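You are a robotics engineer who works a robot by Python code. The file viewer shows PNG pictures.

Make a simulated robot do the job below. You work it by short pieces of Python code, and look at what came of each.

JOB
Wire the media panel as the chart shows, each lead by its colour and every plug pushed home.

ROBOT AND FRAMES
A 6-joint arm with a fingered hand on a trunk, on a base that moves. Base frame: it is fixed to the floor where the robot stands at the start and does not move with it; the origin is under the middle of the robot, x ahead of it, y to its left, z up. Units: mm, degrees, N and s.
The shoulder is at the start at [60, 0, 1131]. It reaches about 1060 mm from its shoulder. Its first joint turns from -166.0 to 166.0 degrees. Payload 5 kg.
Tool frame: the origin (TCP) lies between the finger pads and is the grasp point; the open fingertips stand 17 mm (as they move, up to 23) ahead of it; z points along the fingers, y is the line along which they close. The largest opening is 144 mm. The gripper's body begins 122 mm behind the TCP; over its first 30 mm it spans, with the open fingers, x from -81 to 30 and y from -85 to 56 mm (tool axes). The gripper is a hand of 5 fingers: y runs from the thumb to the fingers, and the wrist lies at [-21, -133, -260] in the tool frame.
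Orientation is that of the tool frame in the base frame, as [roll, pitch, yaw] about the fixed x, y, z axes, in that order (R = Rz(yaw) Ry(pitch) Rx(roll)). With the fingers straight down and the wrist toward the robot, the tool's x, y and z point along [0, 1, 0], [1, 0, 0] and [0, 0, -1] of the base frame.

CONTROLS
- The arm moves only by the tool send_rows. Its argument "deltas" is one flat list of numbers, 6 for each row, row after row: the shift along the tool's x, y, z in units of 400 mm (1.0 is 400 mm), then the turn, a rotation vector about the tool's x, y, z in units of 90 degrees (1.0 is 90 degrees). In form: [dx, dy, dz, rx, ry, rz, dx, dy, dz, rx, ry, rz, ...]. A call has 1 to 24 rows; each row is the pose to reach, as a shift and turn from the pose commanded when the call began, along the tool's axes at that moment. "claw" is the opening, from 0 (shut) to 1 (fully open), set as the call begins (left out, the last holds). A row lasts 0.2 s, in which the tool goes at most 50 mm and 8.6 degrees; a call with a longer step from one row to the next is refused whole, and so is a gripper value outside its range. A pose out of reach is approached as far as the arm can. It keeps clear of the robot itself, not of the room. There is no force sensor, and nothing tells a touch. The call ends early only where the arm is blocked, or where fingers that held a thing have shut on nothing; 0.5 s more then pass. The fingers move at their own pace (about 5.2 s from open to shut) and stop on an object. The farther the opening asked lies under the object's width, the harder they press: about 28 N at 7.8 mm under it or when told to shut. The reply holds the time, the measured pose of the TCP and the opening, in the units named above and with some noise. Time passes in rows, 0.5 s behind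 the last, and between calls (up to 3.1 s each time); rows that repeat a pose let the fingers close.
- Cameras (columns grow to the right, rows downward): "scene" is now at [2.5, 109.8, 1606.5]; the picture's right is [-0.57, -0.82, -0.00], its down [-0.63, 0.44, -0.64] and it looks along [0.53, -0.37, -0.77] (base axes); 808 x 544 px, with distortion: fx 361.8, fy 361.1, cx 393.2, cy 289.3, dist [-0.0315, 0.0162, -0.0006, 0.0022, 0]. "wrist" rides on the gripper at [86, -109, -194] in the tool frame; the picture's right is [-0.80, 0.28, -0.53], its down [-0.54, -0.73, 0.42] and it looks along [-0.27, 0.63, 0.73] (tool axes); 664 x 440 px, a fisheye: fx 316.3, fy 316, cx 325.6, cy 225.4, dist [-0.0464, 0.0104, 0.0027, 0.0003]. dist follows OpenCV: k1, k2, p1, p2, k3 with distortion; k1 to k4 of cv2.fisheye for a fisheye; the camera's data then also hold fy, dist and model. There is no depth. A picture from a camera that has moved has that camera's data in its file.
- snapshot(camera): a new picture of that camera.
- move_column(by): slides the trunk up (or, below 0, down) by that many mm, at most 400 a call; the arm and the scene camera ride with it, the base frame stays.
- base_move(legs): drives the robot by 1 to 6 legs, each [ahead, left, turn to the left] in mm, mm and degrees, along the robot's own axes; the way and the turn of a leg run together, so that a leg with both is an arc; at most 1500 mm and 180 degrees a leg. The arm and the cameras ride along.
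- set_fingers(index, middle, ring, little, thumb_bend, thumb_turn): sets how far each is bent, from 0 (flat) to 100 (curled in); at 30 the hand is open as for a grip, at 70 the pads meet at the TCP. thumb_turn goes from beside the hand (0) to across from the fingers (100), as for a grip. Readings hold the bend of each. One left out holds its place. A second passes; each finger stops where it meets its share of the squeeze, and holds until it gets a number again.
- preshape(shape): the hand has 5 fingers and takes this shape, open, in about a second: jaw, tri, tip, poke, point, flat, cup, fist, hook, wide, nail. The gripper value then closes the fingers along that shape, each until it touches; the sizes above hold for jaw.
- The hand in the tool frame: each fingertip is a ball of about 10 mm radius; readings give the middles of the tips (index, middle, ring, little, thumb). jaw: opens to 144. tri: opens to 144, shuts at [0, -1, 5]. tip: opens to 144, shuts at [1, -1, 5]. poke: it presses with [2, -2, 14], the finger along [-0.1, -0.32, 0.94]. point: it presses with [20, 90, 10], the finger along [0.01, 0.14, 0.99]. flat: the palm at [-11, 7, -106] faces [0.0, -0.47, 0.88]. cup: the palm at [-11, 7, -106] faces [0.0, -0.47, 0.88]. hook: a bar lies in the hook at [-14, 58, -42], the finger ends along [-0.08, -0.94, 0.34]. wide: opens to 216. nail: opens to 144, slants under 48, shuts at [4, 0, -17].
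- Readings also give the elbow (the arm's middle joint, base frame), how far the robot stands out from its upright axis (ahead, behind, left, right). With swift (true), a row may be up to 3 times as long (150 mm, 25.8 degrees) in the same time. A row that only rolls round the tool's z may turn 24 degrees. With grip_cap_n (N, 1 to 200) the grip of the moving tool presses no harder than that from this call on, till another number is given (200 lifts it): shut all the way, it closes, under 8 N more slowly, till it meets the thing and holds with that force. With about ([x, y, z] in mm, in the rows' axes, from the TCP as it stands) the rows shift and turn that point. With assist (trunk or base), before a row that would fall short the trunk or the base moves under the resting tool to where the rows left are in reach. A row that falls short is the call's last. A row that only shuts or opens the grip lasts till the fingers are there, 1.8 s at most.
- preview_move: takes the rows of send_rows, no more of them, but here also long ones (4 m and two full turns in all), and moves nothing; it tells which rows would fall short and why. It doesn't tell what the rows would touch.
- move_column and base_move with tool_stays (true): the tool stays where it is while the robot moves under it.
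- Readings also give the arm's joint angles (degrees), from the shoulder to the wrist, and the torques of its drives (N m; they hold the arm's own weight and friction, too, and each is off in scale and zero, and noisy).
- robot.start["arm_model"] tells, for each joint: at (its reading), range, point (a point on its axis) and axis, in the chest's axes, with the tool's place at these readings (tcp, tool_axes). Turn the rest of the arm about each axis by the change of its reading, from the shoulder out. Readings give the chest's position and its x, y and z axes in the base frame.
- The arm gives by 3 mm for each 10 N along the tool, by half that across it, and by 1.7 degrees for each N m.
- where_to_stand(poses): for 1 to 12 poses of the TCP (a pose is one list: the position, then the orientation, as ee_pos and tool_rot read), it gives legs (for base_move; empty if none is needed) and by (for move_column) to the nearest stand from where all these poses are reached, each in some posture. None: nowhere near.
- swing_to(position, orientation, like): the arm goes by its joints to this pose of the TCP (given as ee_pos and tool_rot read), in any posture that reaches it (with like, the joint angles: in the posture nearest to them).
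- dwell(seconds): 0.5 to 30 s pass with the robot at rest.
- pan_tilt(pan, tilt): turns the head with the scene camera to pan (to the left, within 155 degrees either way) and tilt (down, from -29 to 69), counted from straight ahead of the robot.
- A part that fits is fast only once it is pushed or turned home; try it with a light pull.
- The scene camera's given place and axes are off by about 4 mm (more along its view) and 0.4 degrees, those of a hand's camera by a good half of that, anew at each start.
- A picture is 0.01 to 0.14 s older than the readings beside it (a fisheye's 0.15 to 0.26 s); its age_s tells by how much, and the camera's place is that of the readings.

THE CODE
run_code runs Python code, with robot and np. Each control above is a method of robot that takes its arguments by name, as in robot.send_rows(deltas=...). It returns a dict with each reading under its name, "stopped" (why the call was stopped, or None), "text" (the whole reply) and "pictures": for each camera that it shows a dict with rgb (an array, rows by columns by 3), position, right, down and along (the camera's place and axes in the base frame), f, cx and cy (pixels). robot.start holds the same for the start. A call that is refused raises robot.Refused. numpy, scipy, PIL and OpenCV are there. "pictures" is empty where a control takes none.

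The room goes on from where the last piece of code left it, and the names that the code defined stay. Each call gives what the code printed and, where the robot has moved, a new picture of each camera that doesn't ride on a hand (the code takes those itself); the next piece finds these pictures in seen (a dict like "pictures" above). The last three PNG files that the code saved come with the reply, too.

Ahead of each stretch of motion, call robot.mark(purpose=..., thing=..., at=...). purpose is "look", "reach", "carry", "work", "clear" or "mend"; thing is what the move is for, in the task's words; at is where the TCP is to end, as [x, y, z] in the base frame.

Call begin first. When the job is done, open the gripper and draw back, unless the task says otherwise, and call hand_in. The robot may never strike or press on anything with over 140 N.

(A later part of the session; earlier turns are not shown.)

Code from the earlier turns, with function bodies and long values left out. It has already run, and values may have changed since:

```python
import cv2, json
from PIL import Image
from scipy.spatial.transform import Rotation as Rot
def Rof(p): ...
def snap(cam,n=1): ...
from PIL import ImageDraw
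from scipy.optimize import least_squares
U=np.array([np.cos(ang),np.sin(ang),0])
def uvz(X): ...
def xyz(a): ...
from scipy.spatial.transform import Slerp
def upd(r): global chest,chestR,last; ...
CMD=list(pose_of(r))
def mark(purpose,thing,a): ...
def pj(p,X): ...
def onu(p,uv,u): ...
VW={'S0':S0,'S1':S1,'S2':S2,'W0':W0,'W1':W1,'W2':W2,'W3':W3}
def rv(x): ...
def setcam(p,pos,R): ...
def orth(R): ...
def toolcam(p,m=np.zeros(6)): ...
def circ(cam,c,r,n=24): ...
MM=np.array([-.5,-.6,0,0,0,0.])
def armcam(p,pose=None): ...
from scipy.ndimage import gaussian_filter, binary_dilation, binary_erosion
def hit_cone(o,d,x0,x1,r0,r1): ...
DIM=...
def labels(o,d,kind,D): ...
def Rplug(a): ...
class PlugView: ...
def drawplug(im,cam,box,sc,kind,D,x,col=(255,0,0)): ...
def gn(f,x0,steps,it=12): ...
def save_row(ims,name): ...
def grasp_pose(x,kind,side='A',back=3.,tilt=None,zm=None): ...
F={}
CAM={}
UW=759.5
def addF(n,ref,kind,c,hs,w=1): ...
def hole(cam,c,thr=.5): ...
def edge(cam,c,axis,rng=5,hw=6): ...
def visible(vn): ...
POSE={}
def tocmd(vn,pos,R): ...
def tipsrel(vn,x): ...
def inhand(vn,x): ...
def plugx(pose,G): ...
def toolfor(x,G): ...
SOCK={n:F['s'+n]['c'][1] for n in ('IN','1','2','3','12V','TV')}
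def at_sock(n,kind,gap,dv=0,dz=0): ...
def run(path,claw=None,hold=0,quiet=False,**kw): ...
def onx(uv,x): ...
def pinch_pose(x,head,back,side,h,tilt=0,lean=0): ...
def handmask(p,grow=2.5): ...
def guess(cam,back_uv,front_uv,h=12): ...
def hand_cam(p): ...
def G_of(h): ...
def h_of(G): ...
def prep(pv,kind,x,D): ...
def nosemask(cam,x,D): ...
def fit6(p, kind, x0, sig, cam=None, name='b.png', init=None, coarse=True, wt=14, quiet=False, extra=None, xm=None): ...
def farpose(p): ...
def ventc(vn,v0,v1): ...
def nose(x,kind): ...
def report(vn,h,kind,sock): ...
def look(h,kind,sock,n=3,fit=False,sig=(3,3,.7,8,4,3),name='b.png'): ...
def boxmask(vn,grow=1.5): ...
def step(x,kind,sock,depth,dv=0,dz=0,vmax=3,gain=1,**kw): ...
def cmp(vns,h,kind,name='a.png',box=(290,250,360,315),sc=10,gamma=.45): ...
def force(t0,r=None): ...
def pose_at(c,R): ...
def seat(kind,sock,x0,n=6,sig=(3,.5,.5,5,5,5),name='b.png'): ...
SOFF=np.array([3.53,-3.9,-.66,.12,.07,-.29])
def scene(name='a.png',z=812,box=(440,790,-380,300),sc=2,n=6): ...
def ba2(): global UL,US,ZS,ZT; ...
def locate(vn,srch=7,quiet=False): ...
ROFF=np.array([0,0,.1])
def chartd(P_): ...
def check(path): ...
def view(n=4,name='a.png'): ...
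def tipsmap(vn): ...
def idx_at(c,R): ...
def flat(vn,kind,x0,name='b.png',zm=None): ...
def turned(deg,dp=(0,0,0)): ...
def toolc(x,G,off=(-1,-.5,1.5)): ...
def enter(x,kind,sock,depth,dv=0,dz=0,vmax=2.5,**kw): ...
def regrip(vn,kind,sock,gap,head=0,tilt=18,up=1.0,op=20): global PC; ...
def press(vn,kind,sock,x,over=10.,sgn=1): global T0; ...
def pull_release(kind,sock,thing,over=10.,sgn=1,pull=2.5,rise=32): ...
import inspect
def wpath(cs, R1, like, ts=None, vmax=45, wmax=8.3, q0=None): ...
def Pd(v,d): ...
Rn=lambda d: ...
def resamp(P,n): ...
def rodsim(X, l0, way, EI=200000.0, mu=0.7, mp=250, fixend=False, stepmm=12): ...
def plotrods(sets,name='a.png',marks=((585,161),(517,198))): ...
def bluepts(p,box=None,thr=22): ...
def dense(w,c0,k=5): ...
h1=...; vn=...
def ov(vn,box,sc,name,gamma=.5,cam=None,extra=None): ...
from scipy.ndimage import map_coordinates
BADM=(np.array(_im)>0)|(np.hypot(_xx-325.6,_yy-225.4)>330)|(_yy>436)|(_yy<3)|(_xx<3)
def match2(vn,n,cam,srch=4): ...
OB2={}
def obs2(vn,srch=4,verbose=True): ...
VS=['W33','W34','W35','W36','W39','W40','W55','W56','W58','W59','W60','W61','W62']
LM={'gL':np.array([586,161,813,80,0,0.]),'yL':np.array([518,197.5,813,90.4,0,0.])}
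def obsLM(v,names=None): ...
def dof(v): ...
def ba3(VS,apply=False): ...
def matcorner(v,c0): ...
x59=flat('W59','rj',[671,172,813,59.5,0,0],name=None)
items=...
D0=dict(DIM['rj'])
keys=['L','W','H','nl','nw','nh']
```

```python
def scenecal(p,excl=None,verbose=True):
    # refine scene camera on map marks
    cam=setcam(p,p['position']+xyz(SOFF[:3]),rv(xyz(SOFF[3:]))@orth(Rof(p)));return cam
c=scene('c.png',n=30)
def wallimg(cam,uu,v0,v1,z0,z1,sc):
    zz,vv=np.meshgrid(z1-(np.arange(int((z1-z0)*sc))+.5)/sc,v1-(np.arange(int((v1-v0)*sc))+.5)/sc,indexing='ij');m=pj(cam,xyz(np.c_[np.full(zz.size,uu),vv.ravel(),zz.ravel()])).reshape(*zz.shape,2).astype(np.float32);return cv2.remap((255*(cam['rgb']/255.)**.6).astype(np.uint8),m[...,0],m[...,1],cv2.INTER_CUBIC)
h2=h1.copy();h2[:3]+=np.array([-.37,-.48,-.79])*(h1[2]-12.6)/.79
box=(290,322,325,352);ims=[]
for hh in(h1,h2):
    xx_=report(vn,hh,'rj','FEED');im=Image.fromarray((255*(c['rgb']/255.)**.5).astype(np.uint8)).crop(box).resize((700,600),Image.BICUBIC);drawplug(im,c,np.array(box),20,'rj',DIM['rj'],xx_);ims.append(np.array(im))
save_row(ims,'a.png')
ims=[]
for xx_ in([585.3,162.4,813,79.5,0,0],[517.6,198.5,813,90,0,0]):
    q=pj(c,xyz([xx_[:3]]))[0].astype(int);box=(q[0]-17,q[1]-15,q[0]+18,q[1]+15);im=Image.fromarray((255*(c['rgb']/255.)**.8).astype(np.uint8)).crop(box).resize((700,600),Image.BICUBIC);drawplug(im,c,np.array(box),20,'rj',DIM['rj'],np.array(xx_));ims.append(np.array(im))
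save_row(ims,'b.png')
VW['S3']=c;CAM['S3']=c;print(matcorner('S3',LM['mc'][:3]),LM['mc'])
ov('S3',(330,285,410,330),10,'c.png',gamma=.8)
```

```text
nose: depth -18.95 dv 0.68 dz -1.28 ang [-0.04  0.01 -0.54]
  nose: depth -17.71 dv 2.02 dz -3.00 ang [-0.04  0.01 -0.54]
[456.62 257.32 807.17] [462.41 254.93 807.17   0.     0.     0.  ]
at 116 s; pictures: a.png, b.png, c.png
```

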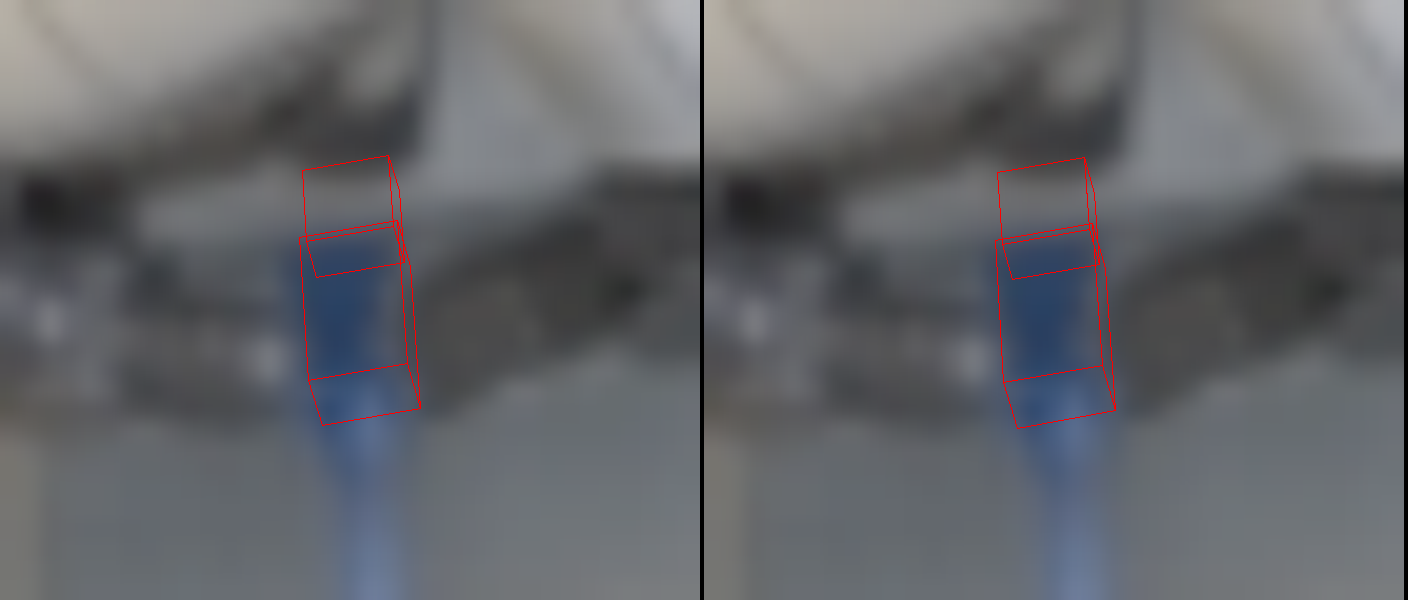

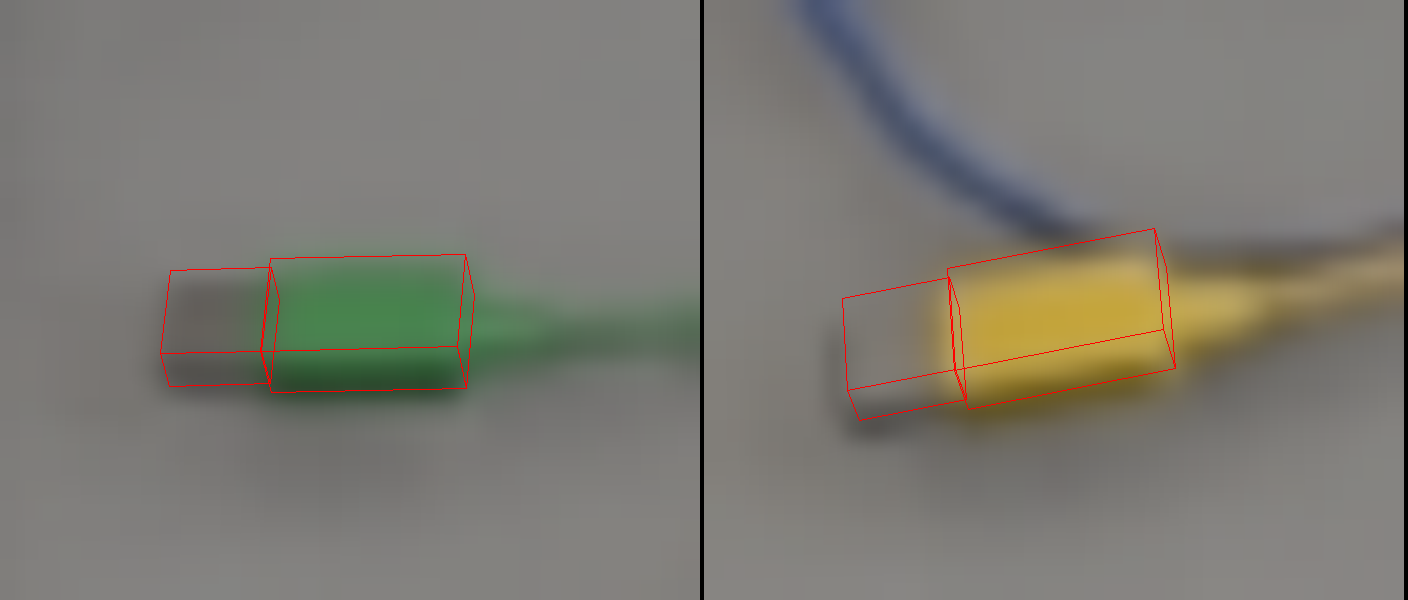

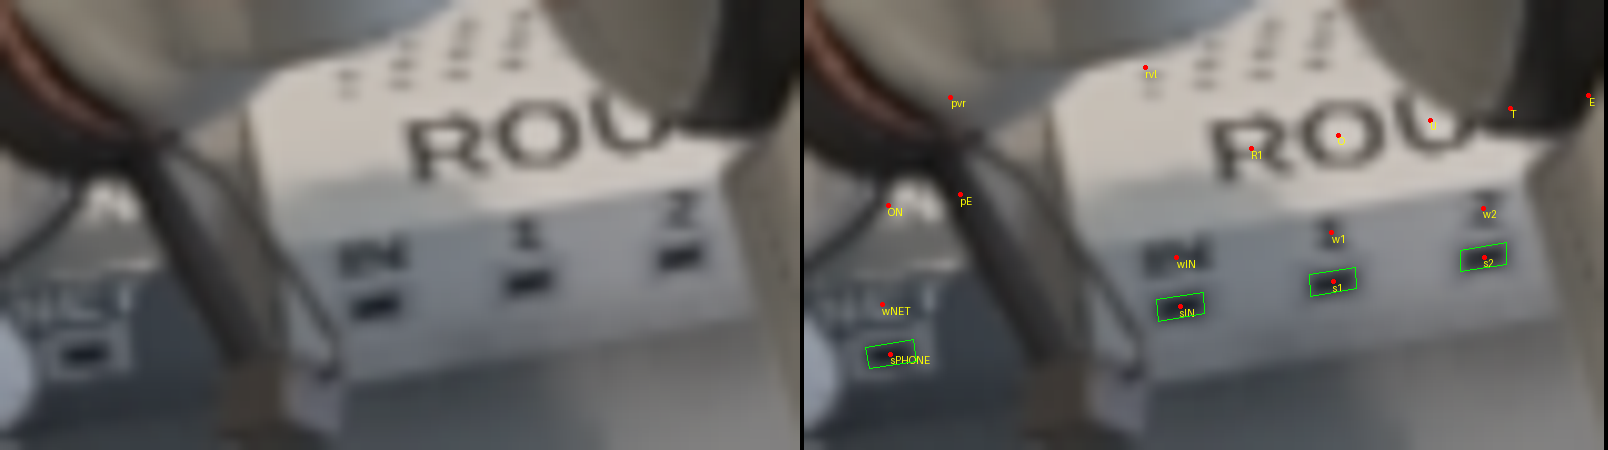

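```python
def obsS(sn,names,srch=2):
    global BADM
    B=BADM;BADM=np.zeros_like(B)
    try:
        for n in names:
            f=F[n];hs=f['hs'];m=match2(sn,n,CAM[sn],srch)
            if m: OB2[sn,n]=m;print(n,round(float(m[2]),2),(m[0]-pj(CAM[sn],xyz([f['c']]))[0]).round(2))
    finally: BADM=B
obsS('S3',['R1','O','wIN','w1','sIN','s1','s2','sPHONE','SU','PP','LY'])
def blob(cam,x,col,kind='rj',part=None,sig=1.0):
    # pixel offset of the coloured body+boot against the model
    D=DIM[kind];pv=PlugView(cam,kind,D,x,None,band=3,sig=sig);a=pv.img;s={'b':a[...,2]-a[...,0],'g':a[...,1]-(a[...,0]+a[...,2])/2,'y':a[...,0]-a[...,2]}[col]/(a.sum(2)+30)
    cv_=pv.cover(x,D);T=cv_[[1,2,3,7,8]].sum(0);m=binary_dilation(cv_[[1,2,3,7]].sum(0)>.4,iterations=2)
    if part is not None: m&=part(pv,cv_)
    Y,X=np.nonzero(m)
    def rs(d):
        v=map_coordinates(s,[Y+d[1],X+d[0]],order=3,mode='nearest');A=np.c_[T[m],np.ones(len(X))];return A@np.linalg.lstsq(A,v,rcond=None)[0]-v
    return least_squares(rs,[.01,.01]).x
for n,col in(('gL','g'),('yL','y')):
    d=blob(c,LM[n],col);print(n,d);OB2['S3',n]=(pj(c,xyz([LM[n][:3]]))[0]+d,np.eye(2)/.2,1)
OB2['S3','mc']=(pj(c,xyz([matcorner('S3',[457,257,807.2])]))[0],np.eye(2)/.2,1)
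def ba4(VS,SS,zs=3,apply=False):
    AL=VS+SS;ns=sorted({k[1] for k in OB2 if k[0] in AL});X0=np.array([F[n]['c'] if n in F else LM[n][:3] for n in ns]);sg=np.array([([.25,.25,.1] if F[n]['kind']=='top' else [.1,.25,.15]) if n in F else [9,9,zs] for n in ns])
    ids={v:[i for i,n in enumerate(ns) if (v,n) in OB2] for v in AL};ob={v:np.array([OB2[v,ns[i]][0] for i in ids[v]]) for v in AL};W={v:np.array([OB2[v,ns[i]][1] for i in ids[v]]) for v in AL};nv=6*len(AL)
    cam=lambda v,d:armcam(VW[v],Pd(v,d)) if v in VS else setcam(VW[v],CAM[v]['position']+xyz(d[:3]),rv(xyz(d[3:]))@orth(Rof(CAM[v])))
    def f(y):
        X=X0+y[nv:].reshape(-1,3);r=[y[nv:]/sg.ravel()]
        for i,v in enumerate(AL):
            d=y[6*i:6*i+6];r+=[np.einsum('nij,nj->ni',W[v],pj(cam(v,d),xyz(X[ids[v]]))-ob[v]).ravel()]+([d[:3]/2.5,(d[3:]-ROFF)/[.35,.35,.6]] if v in VS else [d[:3]/6,d[3:]/.5])
        return np.concatenate(r)
    s=least_squares(f,np.r_[np.concatenate([dof(v) for v in VS]),np.zeros(6*len(SS)+X0.size)],max_nfev=6);s=least_squares(f,s.x,loss='soft_l1',f_scale=1.5,max_nfev=10);sd=np.sqrt(np.diag(np.linalg.inv(s.jac.T@s.jac)));X=X0+s.x[nv:].reshape(-1,3);print('cost',s.cost,len(s.fun)-len(s.x))
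    for i,v in enumerate(AL):
        d=s.x[6*i:6*i+6];e=pj(cam(v,d),xyz(X[ids[v]]))-ob[v];print(v,d,'sd',sd[6*i:6*i+3],[(ns[j],a.round(1).tolist()) for j,a in zip(ids[v],e) if abs(a).max()>.35])
        if apply:
            CAM[v]=cam(v,d)
            if v in VS: POSE[v]=Pd(v,d)
    for n,a,b,sd_ in zip(ns,X,X0,sd[nv:].reshape(-1,3)):
        if n in LM or n[0]=='s' or abs(a-b).max()>.2: print(n,a,a-b,sd_)
        if apply:
            if n in LM: LM[n][:3]=a
            else: F[n]['c']=a
ba4(VS,['S3'],apply=True);c=CAM['S3']
for hh in(h1,h2):
    xx_=report(vn,hh,'rj','FEED');print('scene px offset',blob(c,xx_,'b'))
```

```text
R1 0.95 [ 0.01 -0.09]
O 0.99 [-0.01 -0.01]
sIN 0.96 [ 0.4  -0.15]
s1 1.0 [0.06 0.08]
s2 1.0 [-0.03  0.09]
sPHONE 0.82 [ 0.12 -0.02]
gL [-0.12  0.25]
yL [-0.39  1.11]
cost 54.94594026740988 388
W33 [ 0.11 -0.99  0.43 -0.06  0.22  0.29] sd [0.09 0.07 0.18] []
W34 [ 3.02 -0.8   0.28  0.16  0.03 -0.92] sd [0.14 0.11 0.21] [('rvl', [0.4, 0.1])]
W35 [ 0.61 -1.76  0.56 -0.07  0.32  0.15] sd [0.1  0.11 0.19] []
W36 [ 0.54 -1.44 -0.02 -0.14  0.12  0.3 ] sd [0.16 0.11 0.23] []
W39 [ 1.84 -2.64 -0.34 -0.07  0.18  0.17] sd [0.21 0.13 0.23] []
W40 [ 1.   -1.32 -4.15  0.01  0.17  0.21] sd [0.19 0.14 0.26] []
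W55 [ 0.8  -1.23 -0.27  0.14 -0.19  0.28] sd [0.13 0.34 0.28] [('sFEED', [0.6, -0.0])]
W56 [-1.31 -1.45  3.73  0.03 -0.21  0.67] sd [0.16 0.37 0.27] []
W58 [ 0.27 -0.99  1.64 -0.07 -0.31  0.22] sd [0.16 0.35 0.25] []
W59 [-0.71 -1.52 -0.35 -0.03 -0.28  0.1 ] sd [0.15 0.36 0.3 ] [('mc', [0.3, 0.5])]
W60 [-0.03 -1.24 -3.36  0.13 -0.2   0.27] sd [0.12 0.29 0.32] [('sFEED', [0.4, -0.0])]
W61 [ 1.59 -3.14 -2.1   0.09  0.05  0.27] sd [0.78 1.15 0.54] []
W62 [ 0.54 -1.08 -0.23  0.06  0.22  0.37] sd [0.29 0.13 0.25] [('fvr', [-0.0, 0.4]), ('pvl', [-0.0, 0.6])]
S3 [ 2.54  2.05 -1.28 -0.08  0.05 -0.1 ] sd [3.78 4.46 3.92] [('sIN', [-0.4, 0.2])]
gL [584.83 162.91 811.42] [-0.3   0.27 -0.64] [0.4  0.43 0.54]
mc [459.77 257.7  804.51] [-2.64  2.78 -2.66] [0.73 0.7  0.77]
s1 [758.96  -3.26 839.4 ] [-0.   -0.02 -0.01] [0.09 0.14 0.11]
s2 [758.9  -47.04 839.4 ] [-0.02  0.02  0.  ] [0.09 0.17 0.11]
sFEED [758.9  208.58 839.52] [ 0.    0.02 -0.01] [0.06 0.09 0.08]
sIN [758.91  40.63 839.49] [-0.01  0.    0.02] [0.07 0.12 0.1 ]
sPHONE [758.91 122.22 839.52] [ 0.01 -0.   -0.01] [0.05 0.08 0.07]
svl [ 822.83 -288.15  871.46] [ 0.04 -0.    0.  ] [0.22 0.25 0.1 ]
yL [516.49 199.5  811.67] [-1.05  1.06 -1.38] [0.57 0.54 0.64]
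  nose: depth -19.12 dv 0.66 dz -1.10 ang [-0.03 -0.06 -0.52]
scene px offset [-0.72  0.65]
  nose: depth -17.89 dv 2.01 dz -2.82 ang [-0.03 -0.06 -0.52]
scene px offset [-0.28  0.49]
at 116 s; pictures: none, as the robot has not moved
```

```python
xx_=plugx(POSE[vn],G_of(h2));R_=Rplug(xx_[3:]);a=c['rgb'].astype(float)
def lateral(c,x,col,ss=(-26,-22,-19,-16,-13,-10,-6,-2,2,5,8,10)):
    a=c['rgb'].astype(float);R_=Rplug(x[3:]);ch={'b':a[...,2]-a[...,0],'g':a[...,1]-(a[...,0]+a[...,2])/2,'y':a[...,0]-a[...,2]}[col];out=[]
    for s_ in ss:
        t=np.arange(-16,16.01,.25);uv=pj(c,xyz(x[:3]+s_*R_[:,0]+t[:,None]*R_[:,1]));row=[s_]
        for im in(ch,ch/(a.sum(2)+30)):
            pr=map_coordinates(im,[uv[:,1],uv[:,0]],order=3);pr=pr-np.linspace(pr[:8].mean(),pr[-8:].mean(),len(t));w=np.maximum(pr-.25*pr.max(),0);row+=[(w*t).sum()/w.sum(),(pr>.5*pr.max()).sum()*.25]
        out.append(row)
    return np.array(out)
print(lateral(c,xx_,'b'))
for v in('W55','W56','W58','W59'):
    for zm in(808,806.8):
        q=flat(v,'rj',[671,172,813,59.5,0,0],name=None,zm=zm)
        if v=='W59': print(h_of(inhand(v,q)))
```

```text
[[-26.    -0.55   8.5   -0.47   8.25]
 [-22.    -0.73   9.5   -0.46  10.  ]
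 [-19.    -0.62  10.5   -0.3   11.5 ]
 [-16.    -0.39  12.    -0.11  12.5 ]
 [-13.     0.03  13.     0.39  13.  ]
 [-10.     0.69  13.25   0.58  13.  ]
 [ -6.     1.25  12.75   1.02  10.75]
 [ -2.     1.2   12.25   1.03  10.  ]
 [  2.     1.31  12.5    1.26  10.75]
 [  5.     1.14  13.     1.23  11.75]
 [  8.     0.99  13.5    0.99  12.5 ]
 [ 10.     0.97  13.75   0.95  13.  ]]
fit [670.65 172.36 813.    59.11   0.     0.  ] sd [0.28 0.33 1.31] rms 1.23
tips in plug frame [[-6.7, 19.8, 31.9], [-5.8, -25.5, 31.4]]
fit [670.43 173.65 811.8   59.11   0.     0.  ] sd [0.28 0.34 1.33] rms 1.25
tips in plug frame [[-7.7, 19.0, 33.1], [-6.8, -26.3, 32.6]]
fit [670.38 171.68 813.    59.61   0.     0.  ] sd [0.16 0.22 0.57] rms 1.51
tips in plug frame [[-4.6, 23.3, 9.1], [-5.5, -20.7, 10.2]]
fit [670.2  173.32 811.8   59.45   0.     0.  ] sd [0.16 0.22 0.58] rms 1.48
tips in plug frame [[-6.0, 22.3, 10.3], [-6.8, -21.7, 11.4]]
fit [670.58 172.01 813.    59.04   0.     0.  ] sd [0.15 0.22 0.61] rms 1.47
tips in plug frame [[-5.2, 18.7, 5.4], [-5.5, -19.1, 6.4]]
fit [670.44 173.62 811.8   58.76   0.     0.  ] sd [0.16 0.24 0.66] rms 1.49
tips in plug frame [[-6.6, 17.7, 6.6], [-6.7, -20.0, 7.6]]
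fit [670.74 172.98 813.    60.14   0.     0.  ] sd [0.24 0.26 1.26] rms 1.71
tips in plug frame [[-5.9, 16.7, 3.6], [-7.2, -15.5, 4.4]]
[  -2.34    0.74   13.5  -177.95   -7.69   -1.75]
fit [670.59 174.14 811.8   60.51   0.     0.  ] sd [0.27 0.27 1.43] rms 1.7
tips in plug frame [[-6.7, 16.1, 4.8], [-8.3, -16.1, 5.6]]
[  -3.08    0.04   12.16 -177.58   -7.7    -1.7 ]
at 116 s; pictures: none, as the robot has not moved
```

```python
_hm_old=handmask
def colourmask(p,col):
    a=gaussian_filter(p['rgb'].astype(float),(.5,.5,0));s={'b':a[...,2]-a[...,0],'g':a[...,1]-(a[...,0]+a[...,2])/2,'y':a[...,0]-a[...,2]}[col]/(a.sum(2)+10);return s
ims=[]
for v in('W59','W60','W61','W62'):
    a=VW[v]['rgb'][262:312,296:360].astype(float);g=a.mean(2);g=np.clip((np.log(g+3)-np.log(14))/np.log(110/14),0,1)*255
    ims.append(np.vstack([np.array(Image.fromarray((255*np.clip(a/130,0,1)**.6).astype(np.uint8)).resize((448,350),Image.BICUBIC)),np.array(Image.fromarray(g.astype(np.uint8)).convert('RGB').resize((448,350),Image.BICUBIC))]))
save_row(ims,'a.png')
def tipmask(p,g=0.):
    c_=toolcam(p,MM);im=Image.new('L',(664,440));d=ImageDraw.Draw(im);t=p['tips']
    d.polygon([tuple(q) for q in cv2.convexHull(np.r_[circ(c_,t[4],9.6+g),circ(c_,t[4]+[1,-33,-16],11+g)].astype(np.float32))[:,0]],fill=1)
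    d.polygon([tuple(q) for q in cv2.convexHull(np.r_[circ(c_,t[0],9+g),circ(c_,t[0]+[2,35,-25],9+g)].astype(np.float32))[:,0]],fill=1)
    d.polygon([(347,330),(349,305),(357,287),(366,260),(420,225),(500,230),(500,440),(346,440)],fill=1)
    return np.array(im)>0
handmask=lambda p,grow=0:tipmask(p,.3)
ims=[]
for v in('W59','W60','W61','W62'):
    hh=fit6(VW[v],'rj',np.r_[h2[:2],12.3,-178.5,-8,-3],[3,3,.05,10,10,10],name='b.png');ims.append(np.array(Image.open('b.png').resize((750,320))))
Image.fromarray(np.vstack([np.hstack(ims[:2]),np.hstack(ims[2:])])).save('b.png')
handmask=_hm_old
```

```text
fit [  -3.03   -0.08   12.3  -177.08   -9.4    -2.46] sd [0.2  0.24 0.05 1.27 1.33 2.36] rms 2.13
fit [  -2.51    1.03   12.3  -180.48   -8.02   -9.74] sd [0.16 0.14 0.05 0.79 1.04 1.51] rms 2.43
fit [  -2.11    1.49   12.3  -177.99   -6.28   -5.34] sd [0.17 0.14 0.05 1.   1.3  1.71] rms 2.8
fit [  -3.58   -0.67   12.3  -178.48  -20.19  -12.74] sd [0.21 0.22 0.05 1.25 1.33 1.82] rms 2.5
at 116 s; pictures: a.png, b.png
```

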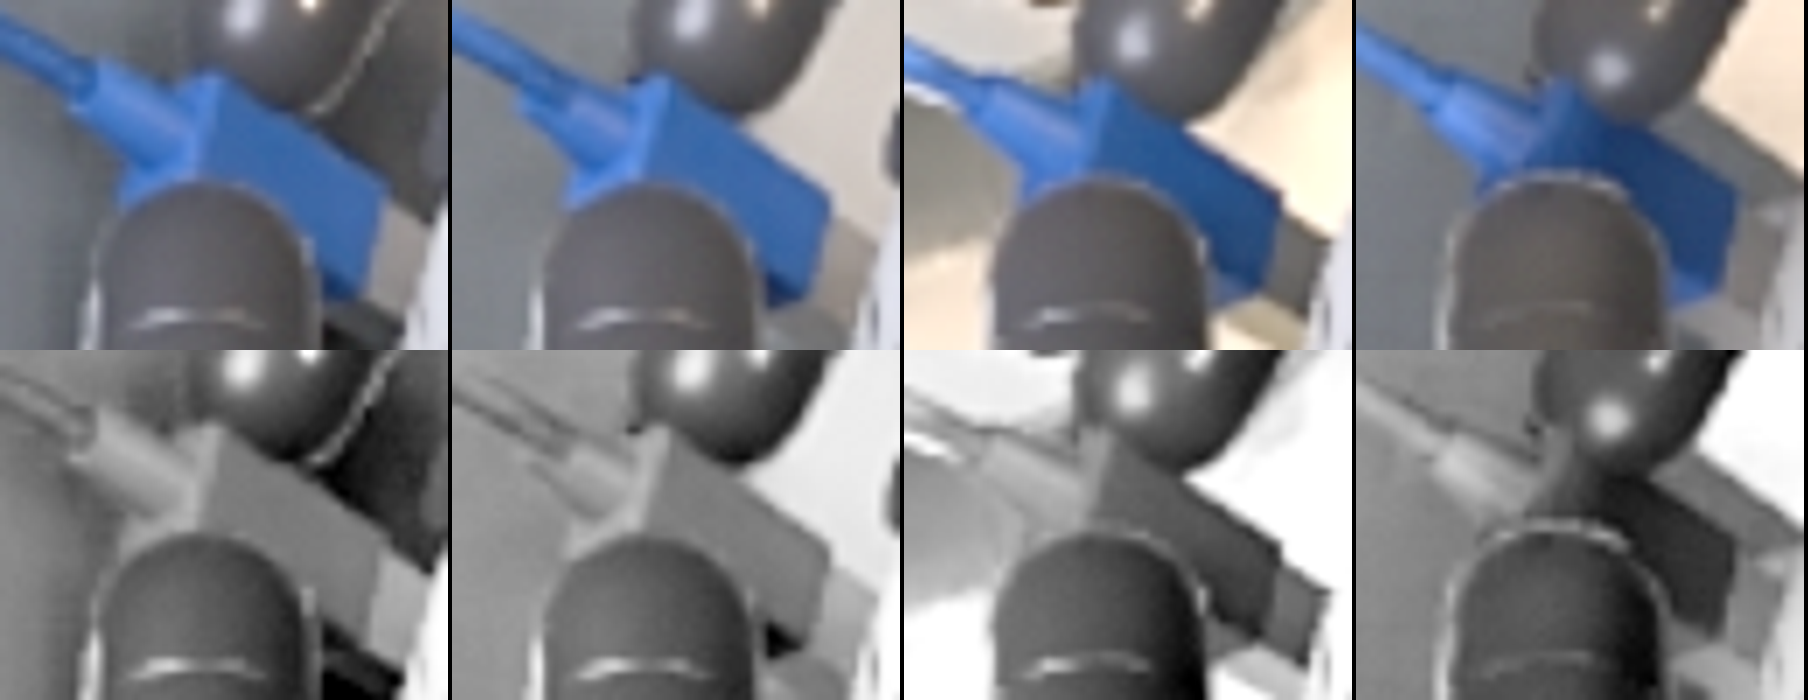

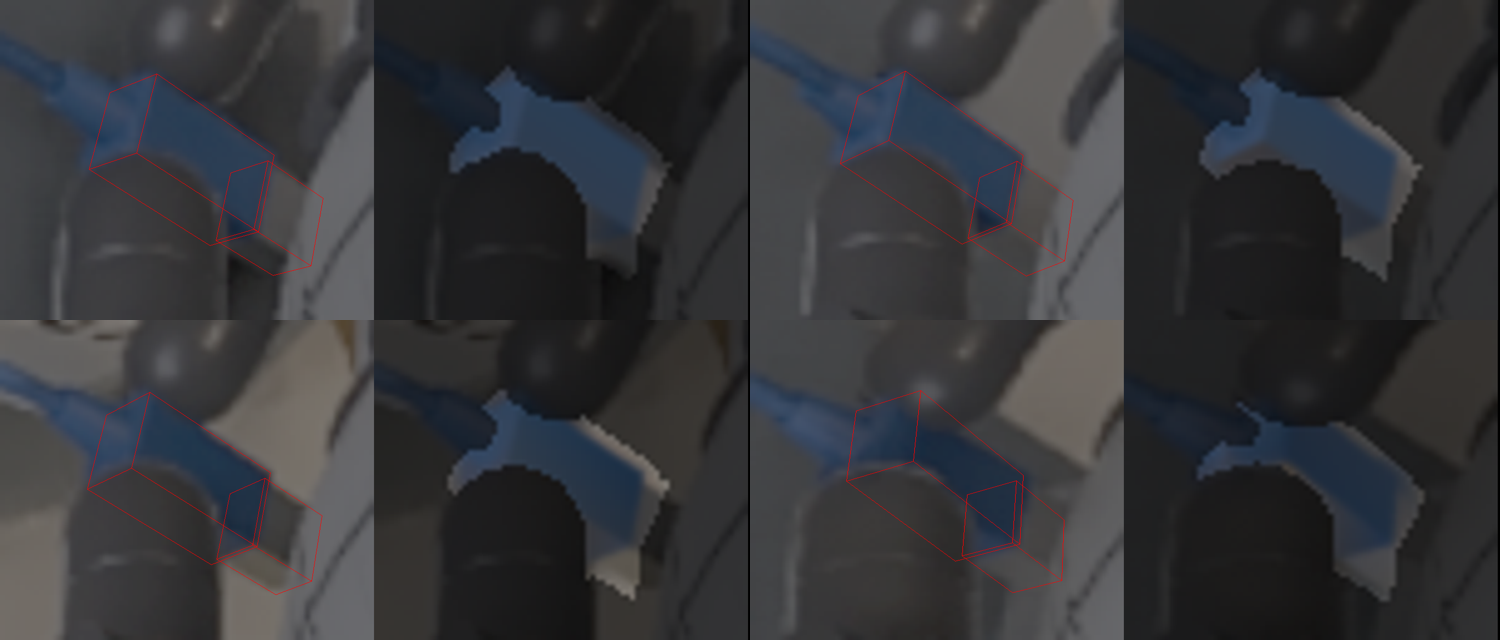

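```python
_locate_old=locate
def locate(vn,srch=7,quiet=False):
    p=VW[vn];d=np.r_[0.5,-1,0,ROFF]
    for s_ in(srch,2):
        CAM[vn]=armcam(p,Pd(vn,d));obs2(vn,s_,False);OB2.pop((vn,'mc'),None)
        uv=pj(CAM[vn],xyz([LM['mc'][:3]+a for a in([0,0,0],[50,0,0],[0,-50,0])])).astype(int)
        if s_==2 and ((uv>12)&(uv<[650,428])).all() and not BADM[uv[:,1],uv[:,0]].any(): OB2[vn,'mc']=(pj(CAM[vn],xyz([matcorner(vn,LM['mc'][:3])]))[0],np.eye(2)/.3,1)
        ns=[k[1] for k in OB2 if k[0]==vn]
        if not ns: print(vn,'no map features');POSE[vn]=Pd(vn,d);return POSE[vn]
        X=xyz([F[n]['c'] if n in F else LM[n][:3] for n in ns]);ob=np.array([OB2[vn,n][0] for n in ns]);W=np.array([OB2[vn,n][1] for n in ns])
        f=lambda d:np.r_[np.einsum('nij,nj->ni',W,pj(armcam(p,Pd(vn,d)),X)-ob).ravel(),(d[:3]-[.5,-1,0])/2,(d[3:]-ROFF)/[.25,.25,.6]]
        s=least_squares(f,d,loss='soft_l1');s=least_squares(f,s.x,loss='cauchy',f_scale=2);d=s.x
    POSE[vn]=Pd(vn,d);CAM[vn]=armcam(p,POSE[vn]);e=pj(CAM[vn],X)-ob;sd=np.sqrt(np.diag(np.linalg.pinv(s.jac.T@s.jac)))
    if not quiet: print(vn,'map pos',uvz(POSE[vn][0]),'-cmd',uvz(POSE[vn][0]-p['cmd'][0]),'-read',d,'sd',sd[:3],'n',len(ns),'med',np.median(abs(e)).round(2),[n for n,a in zip(ns,e) if abs(a).max()>.7])
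    return POSE[vn]
ZS=839.48;SOCK['PHONE']=122.22;SOCK['IN']=40.6;SOCK['1']=-3.22
h=np.array([-2.66,.5,12.05,-178.6,-8,-5.]);VH='W62';x=report(vn,h,'rj','FEED')
step(x,'rj','FEED',-2.2,vmax=6,hold=1);T0=last['joint torques']
vn,_,x=look(h,'rj','FEED',n=8);cmp([VH,vn],h,'rj')
def scene2(n=20):
    p=snap('scene',n);r=CAM['S3'];return setcam(p,r['position'],orth(Rof(r)))
c=scene2();VW['S4']=CAM['S4']=c;obsS('S4',['R1','O','s1','s2']);print(lateral(c,x,'b').T)
box=(290,315,325,350);im=Image.fromarray((255*(c['rgb']/255.)**.5).astype(np.uint8)).crop(box).resize((700,700),Image.BICUBIC);raw=np.array(im);drawplug(im,c,np.array(box),20,'rj',DIM['rj'],x);save_row([raw,np.array(im)],'b.png')
```

```text
nose: depth -17.54 dv 2.41 dz -3.21 ang [ 0.37  0.43 -0.01]
step [15.34 -2.41  3.21]
t 116.7 uvz [734.1 211.7 828.2] err [ 1.2  1.2 -2. ] rot err [-0.21 -0.07 -0.08] grip 9.4 tips [4.8, 14.9, -15.9] [4.2, -15.6, -18.3]
   q [-7.8, 45.7, 0.0, 91.3, -103.2, -54.4, 64.6] tq [-0.97, -33.75, 0.17, -14.88, 1.54, -0.34, -0.15]
W63 cam-implied TCP - cmd [ 1.6  1.9 -2.9] rot [-0.27 -0.03  0.05]
W63 map pos [731.68 210.56 827.18] -cmd [-1.22  0.05 -3.07] -read [-2.43 -1.14 -1.02  0.1   0.02  0.32] sd [0.19 0.1  0.14] n 7 med 0.03 []
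  nose: depth -2.33 dv 0.55 dz 0.14 ang [0.42 0.53 0.04]
R1 0.97 [-0.01  0.1 ]
O 0.97 [-0.05  0.02]
s1 1.0 [0.04 0.06]
s2 1.0 [-0.09  0.09]
[[-26.   -22.   -19.   -16.   -13.   -10.    -6.    -2.     2.     5.     8.    10.  ]
 [ -1.04  -1.09  -1.57  -2.    -2.07  -1.59  -0.41   0.22  -0.06  -0.53  -0.8   -0.8 ]
 [  8.75   9.5   10.5   11.75  12.75  13.75  14.    13.25  12.75  13.25  13.5   13.75]
 [ -0.96  -0.89  -1.19  -1.32  -1.39  -1.57  -1.06  -0.41  -0.59  -0.76  -0.72  -0.57]
 [  9.5    9.75  10.5   11.5   12.25  14.75  13.5   11.25  12.    12.5   12.25  11.75]]
at 117 s; pictures: scene, a.png, b.png
```

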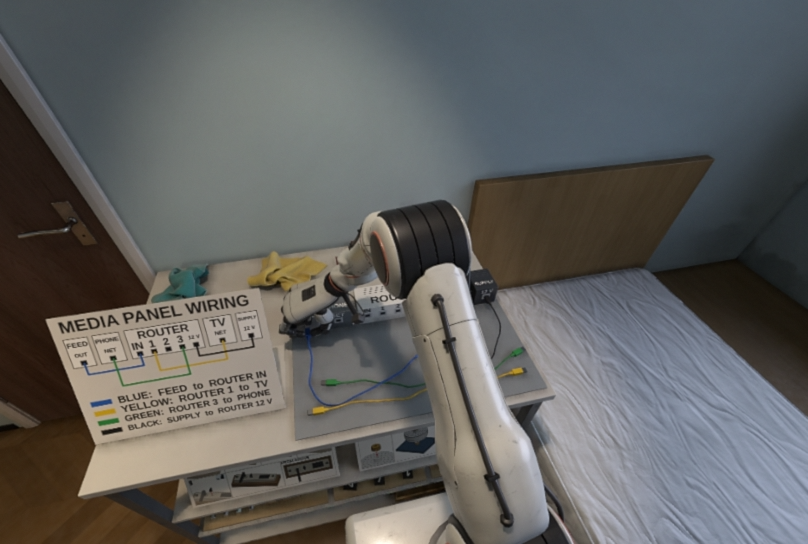

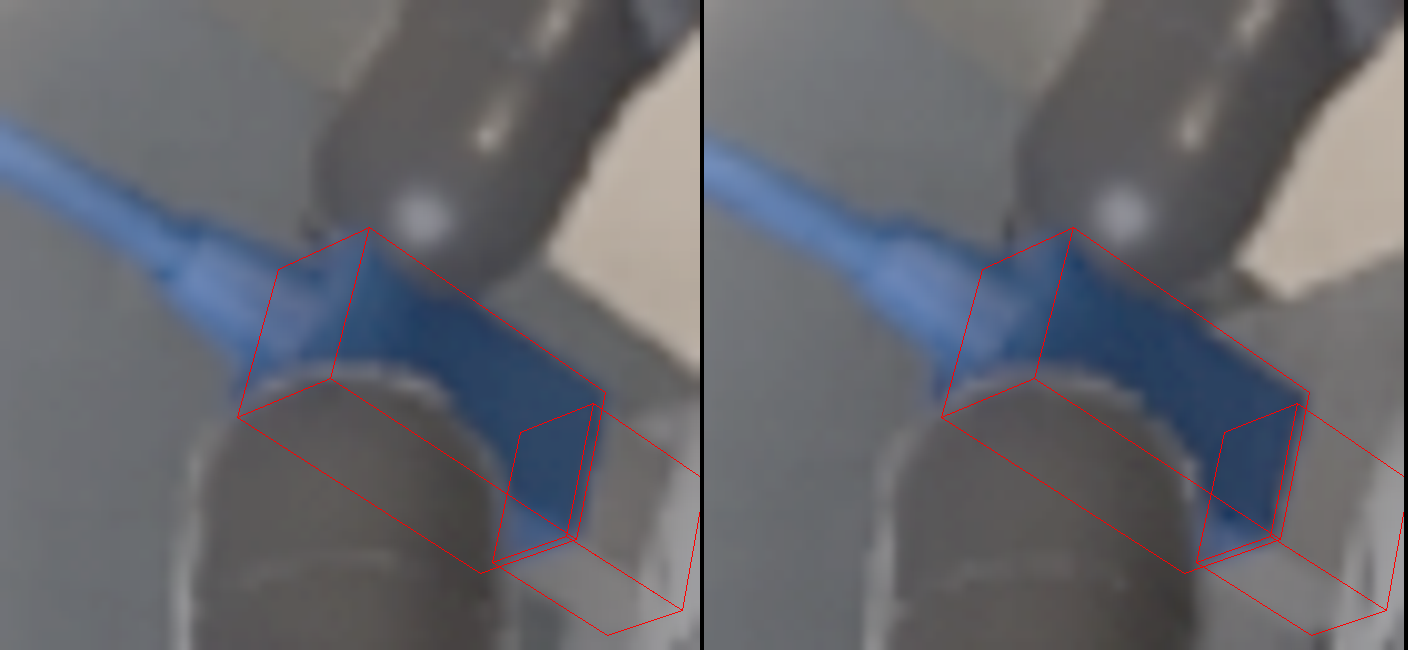

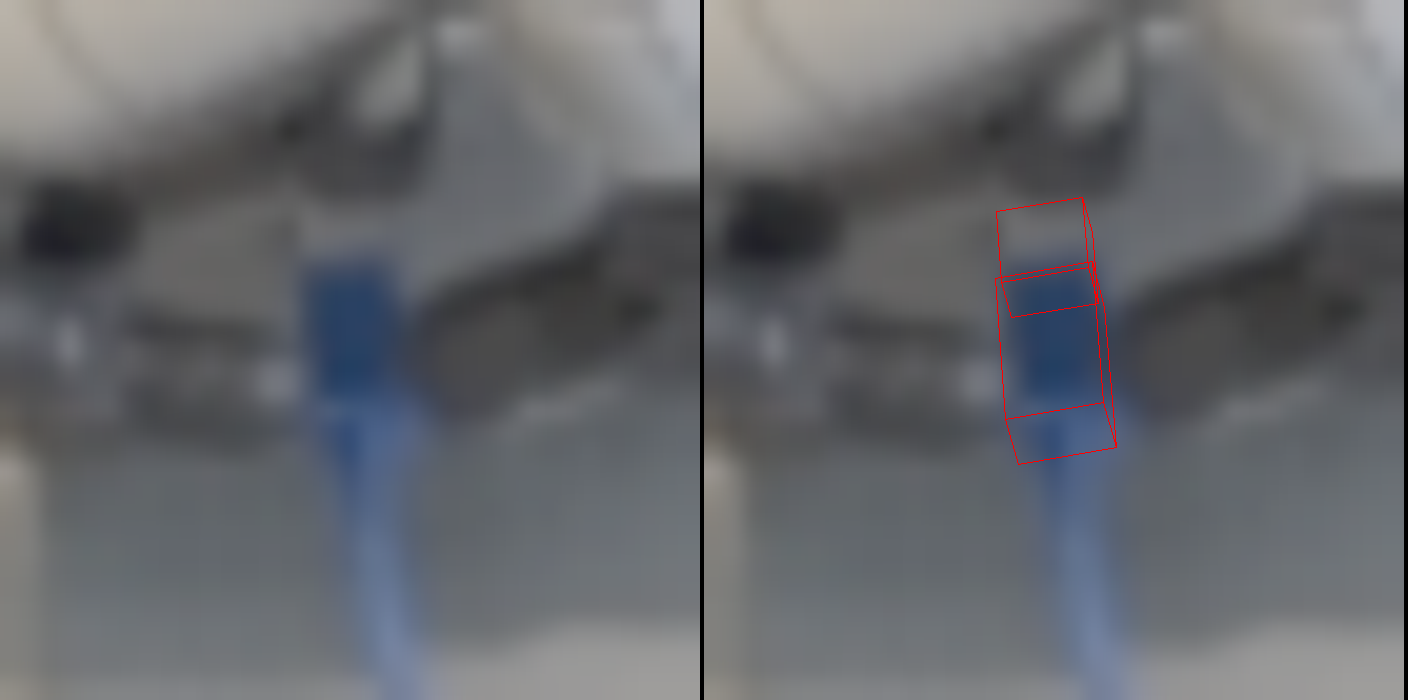

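```python
_run0=run
def run(path,claw=None,hold=0,quiet=False,settle=True,**kw):
    path=list(path);a=path[-2] if len(path)>1 else (CMD[0],CMD[1]);b=path[-1];d=np.linalg.norm(b[0]-a[0])
    if settle and d>.7:
        k=min(.4,max(.35/d,.04));path=path[:-1]+[(b[0]+(a[0]-b[0])*k,Slerp([0,1],Rot.from_matrix([b[1],a[1]]))(k).as_matrix()),b]
    return _run0(path,claw,hold,quiet,**kw)
mark('work','blue lead, left plug into FEED',CMD[0]+8*U)
run([(CMD[0]+xyz((.3,-.1,-.5)),CMD[1]),(CMD[0]+xyz((3,-.1,-.5)),CMD[1])]);print('F',force(T0))
vn,_,x=look(h,'rj','FEED',n=8);cmp([VH,vn],h,'rj')
def sview(x,col,name='b.png'):
    c=scene2();q=pj(c,xyz([x[:3]]))[0].astype(int);print(lateral(c,x,col,(-22,-19,-16,5,8,10)).T[[1,3]])
    box=(q[0]-17,q[1]-17,q[0]+18,q[1]+18);im=Image.fromarray((255*(c['rgb']/255.)**.5).astype(np.uint8)).crop(box).resize((700,700),Image.BICUBIC);raw=np.array(im);drawplug(im,c,np.array(box),20,'rj',DIM['rj'],x);save_row([raw,np.array(im)],name)
sview(x,'b')
```

```text
t 117.8 uvz [736.  211.9 826.3] err [ 0.1  1.5 -3.4] rot err [-0.21  0.03 -0.18] grip 9.8 tips [4.8, 14.9, -15.9] [4.2, -15.6, -18.3]
   q [-7.8, 46.0, 0.0, 90.8, -103.3, -54.3, 64.8] tq [0.37, -34.56, 0.11, -16.2, 1.69, 0.4, -0.18]
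F [ 2.79 -1.05  0.06]
W64 cam-implied TCP - cmd [-0.4  1.7 -3. ] rot [-0.24 -0.13  0.08]
W64 map pos [736.33 210.34 827.27] -cmd [ 0.43 -0.07 -2.47] -read [ 0.29 -1.61  0.97  0.09 -0.07  0.43] sd [0.18 0.1  0.17] n 6 med 0.02 []
  nose: depth 2.32 dv 0.34 dz 0.23 ang [0.43 0.52 0.03]
[[-1.4  -1.47 -1.24  0.31  0.33  0.4 ]
 [-0.88 -0.88 -0.56  0.28  0.33  0.42]]
at 118 s; pictures: scene, a.png, b.png
```

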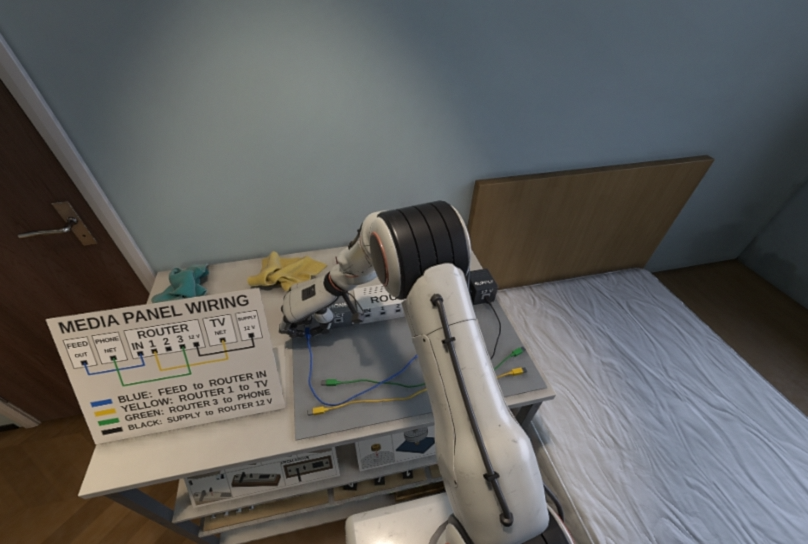

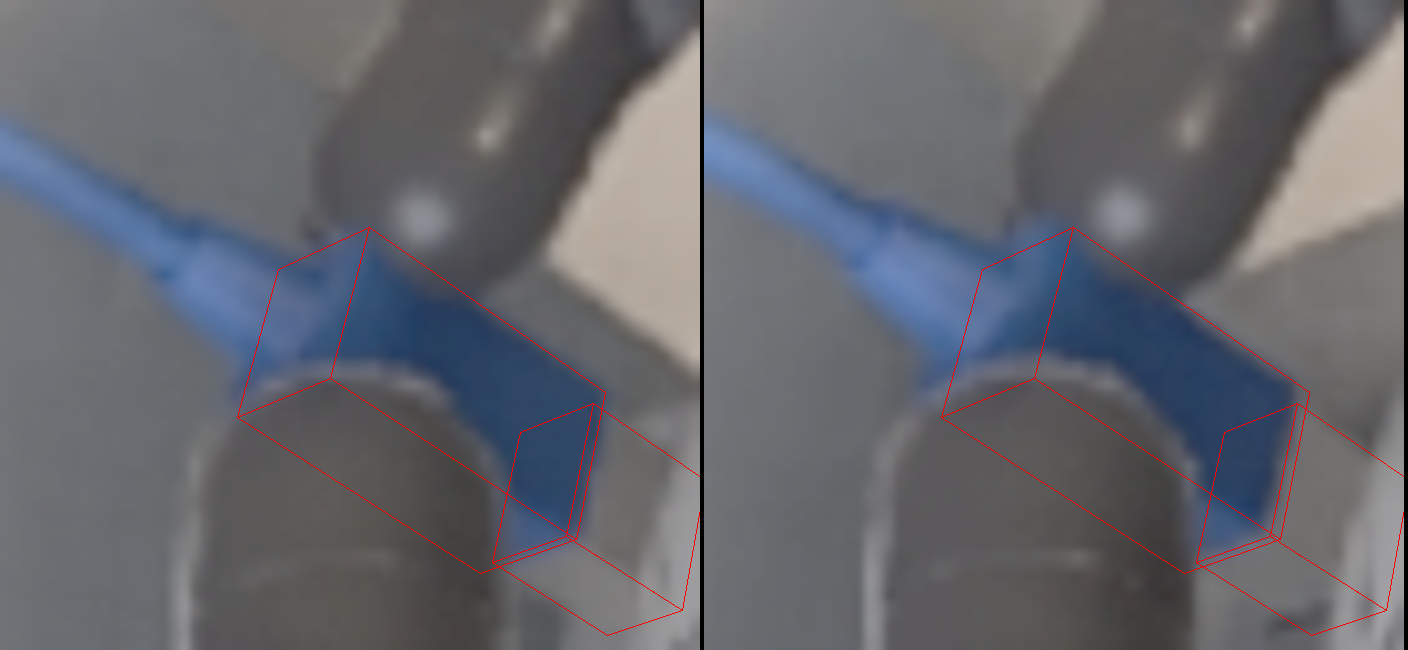

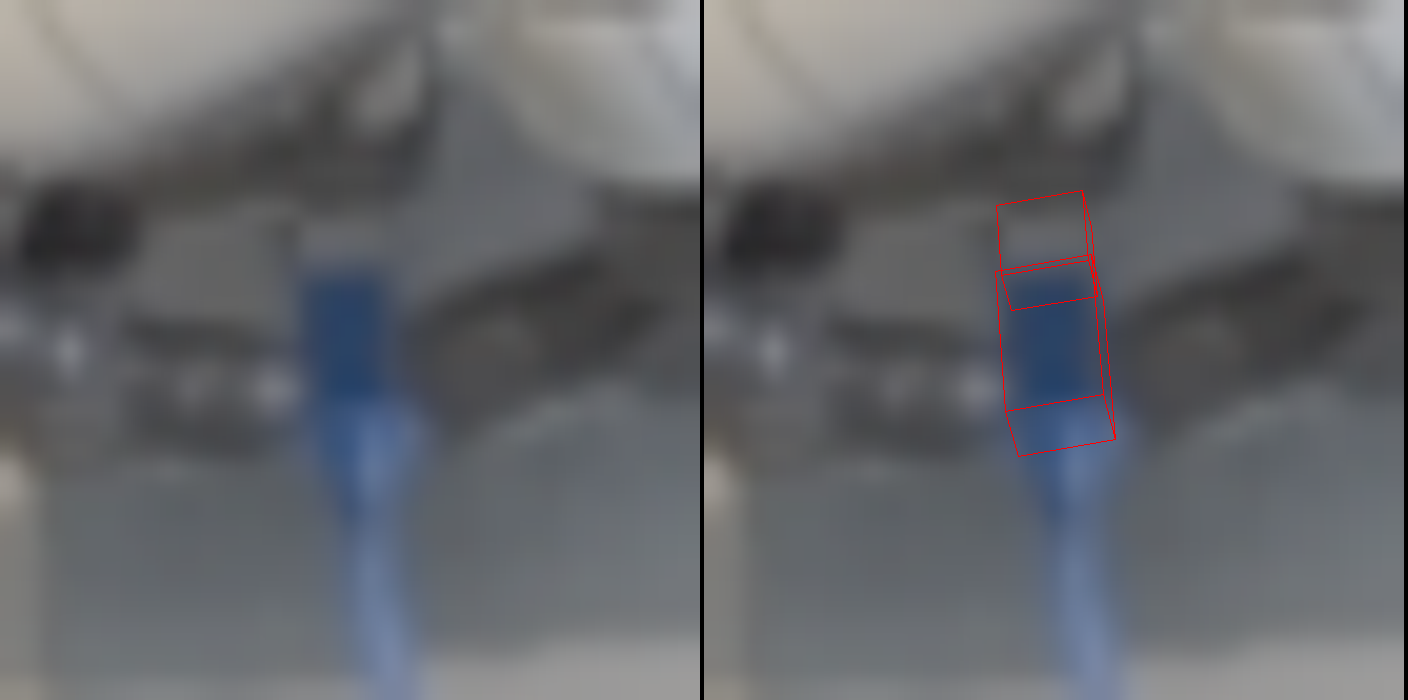

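```python
def zs(vn,x,box=(325,280,370,325),sc=15,name='a.png',lo=10,hi=90):
    a=VW[vn]['rgb'].astype(float);im=Image.fromarray((255*np.clip((a-lo)/(hi-lo),0,1)).astype(np.uint8)).crop(box);im=im.resize((im.width*sc,im.height*sc),Image.BICUBIC);raw=np.array(im);cam=CAM[vn]
    drawplug(im,cam,np.array(box),sc,'rj',DIM['rj'],x);d=ImageDraw.Draw(im)
    for s,v in SOCK.items(): d.line([tuple(q) for q in(pj(cam,xyz([(UW-.55,v+a*6.65,ZS+b*4.65) for a,b in((1,1),(1,-1),(-1,-1),(-1,1),(1,1))]))+.5-box[:2])*sc],fill=(0,255,0))
    save_row([raw,np.array(im)],name)
VW[vn]['rgb']=snap('wrist',30)['rgb'];CAM[vn]=armcam(VW[vn],POSE[vn])
xs=x.copy();xs[0]-=1.1;zs(vn,xs)
ov('W62',(335,400,375,440),18,'b.png',gamma=.6)
```

```text
at 118 s; pictures: a.png, b.png
```

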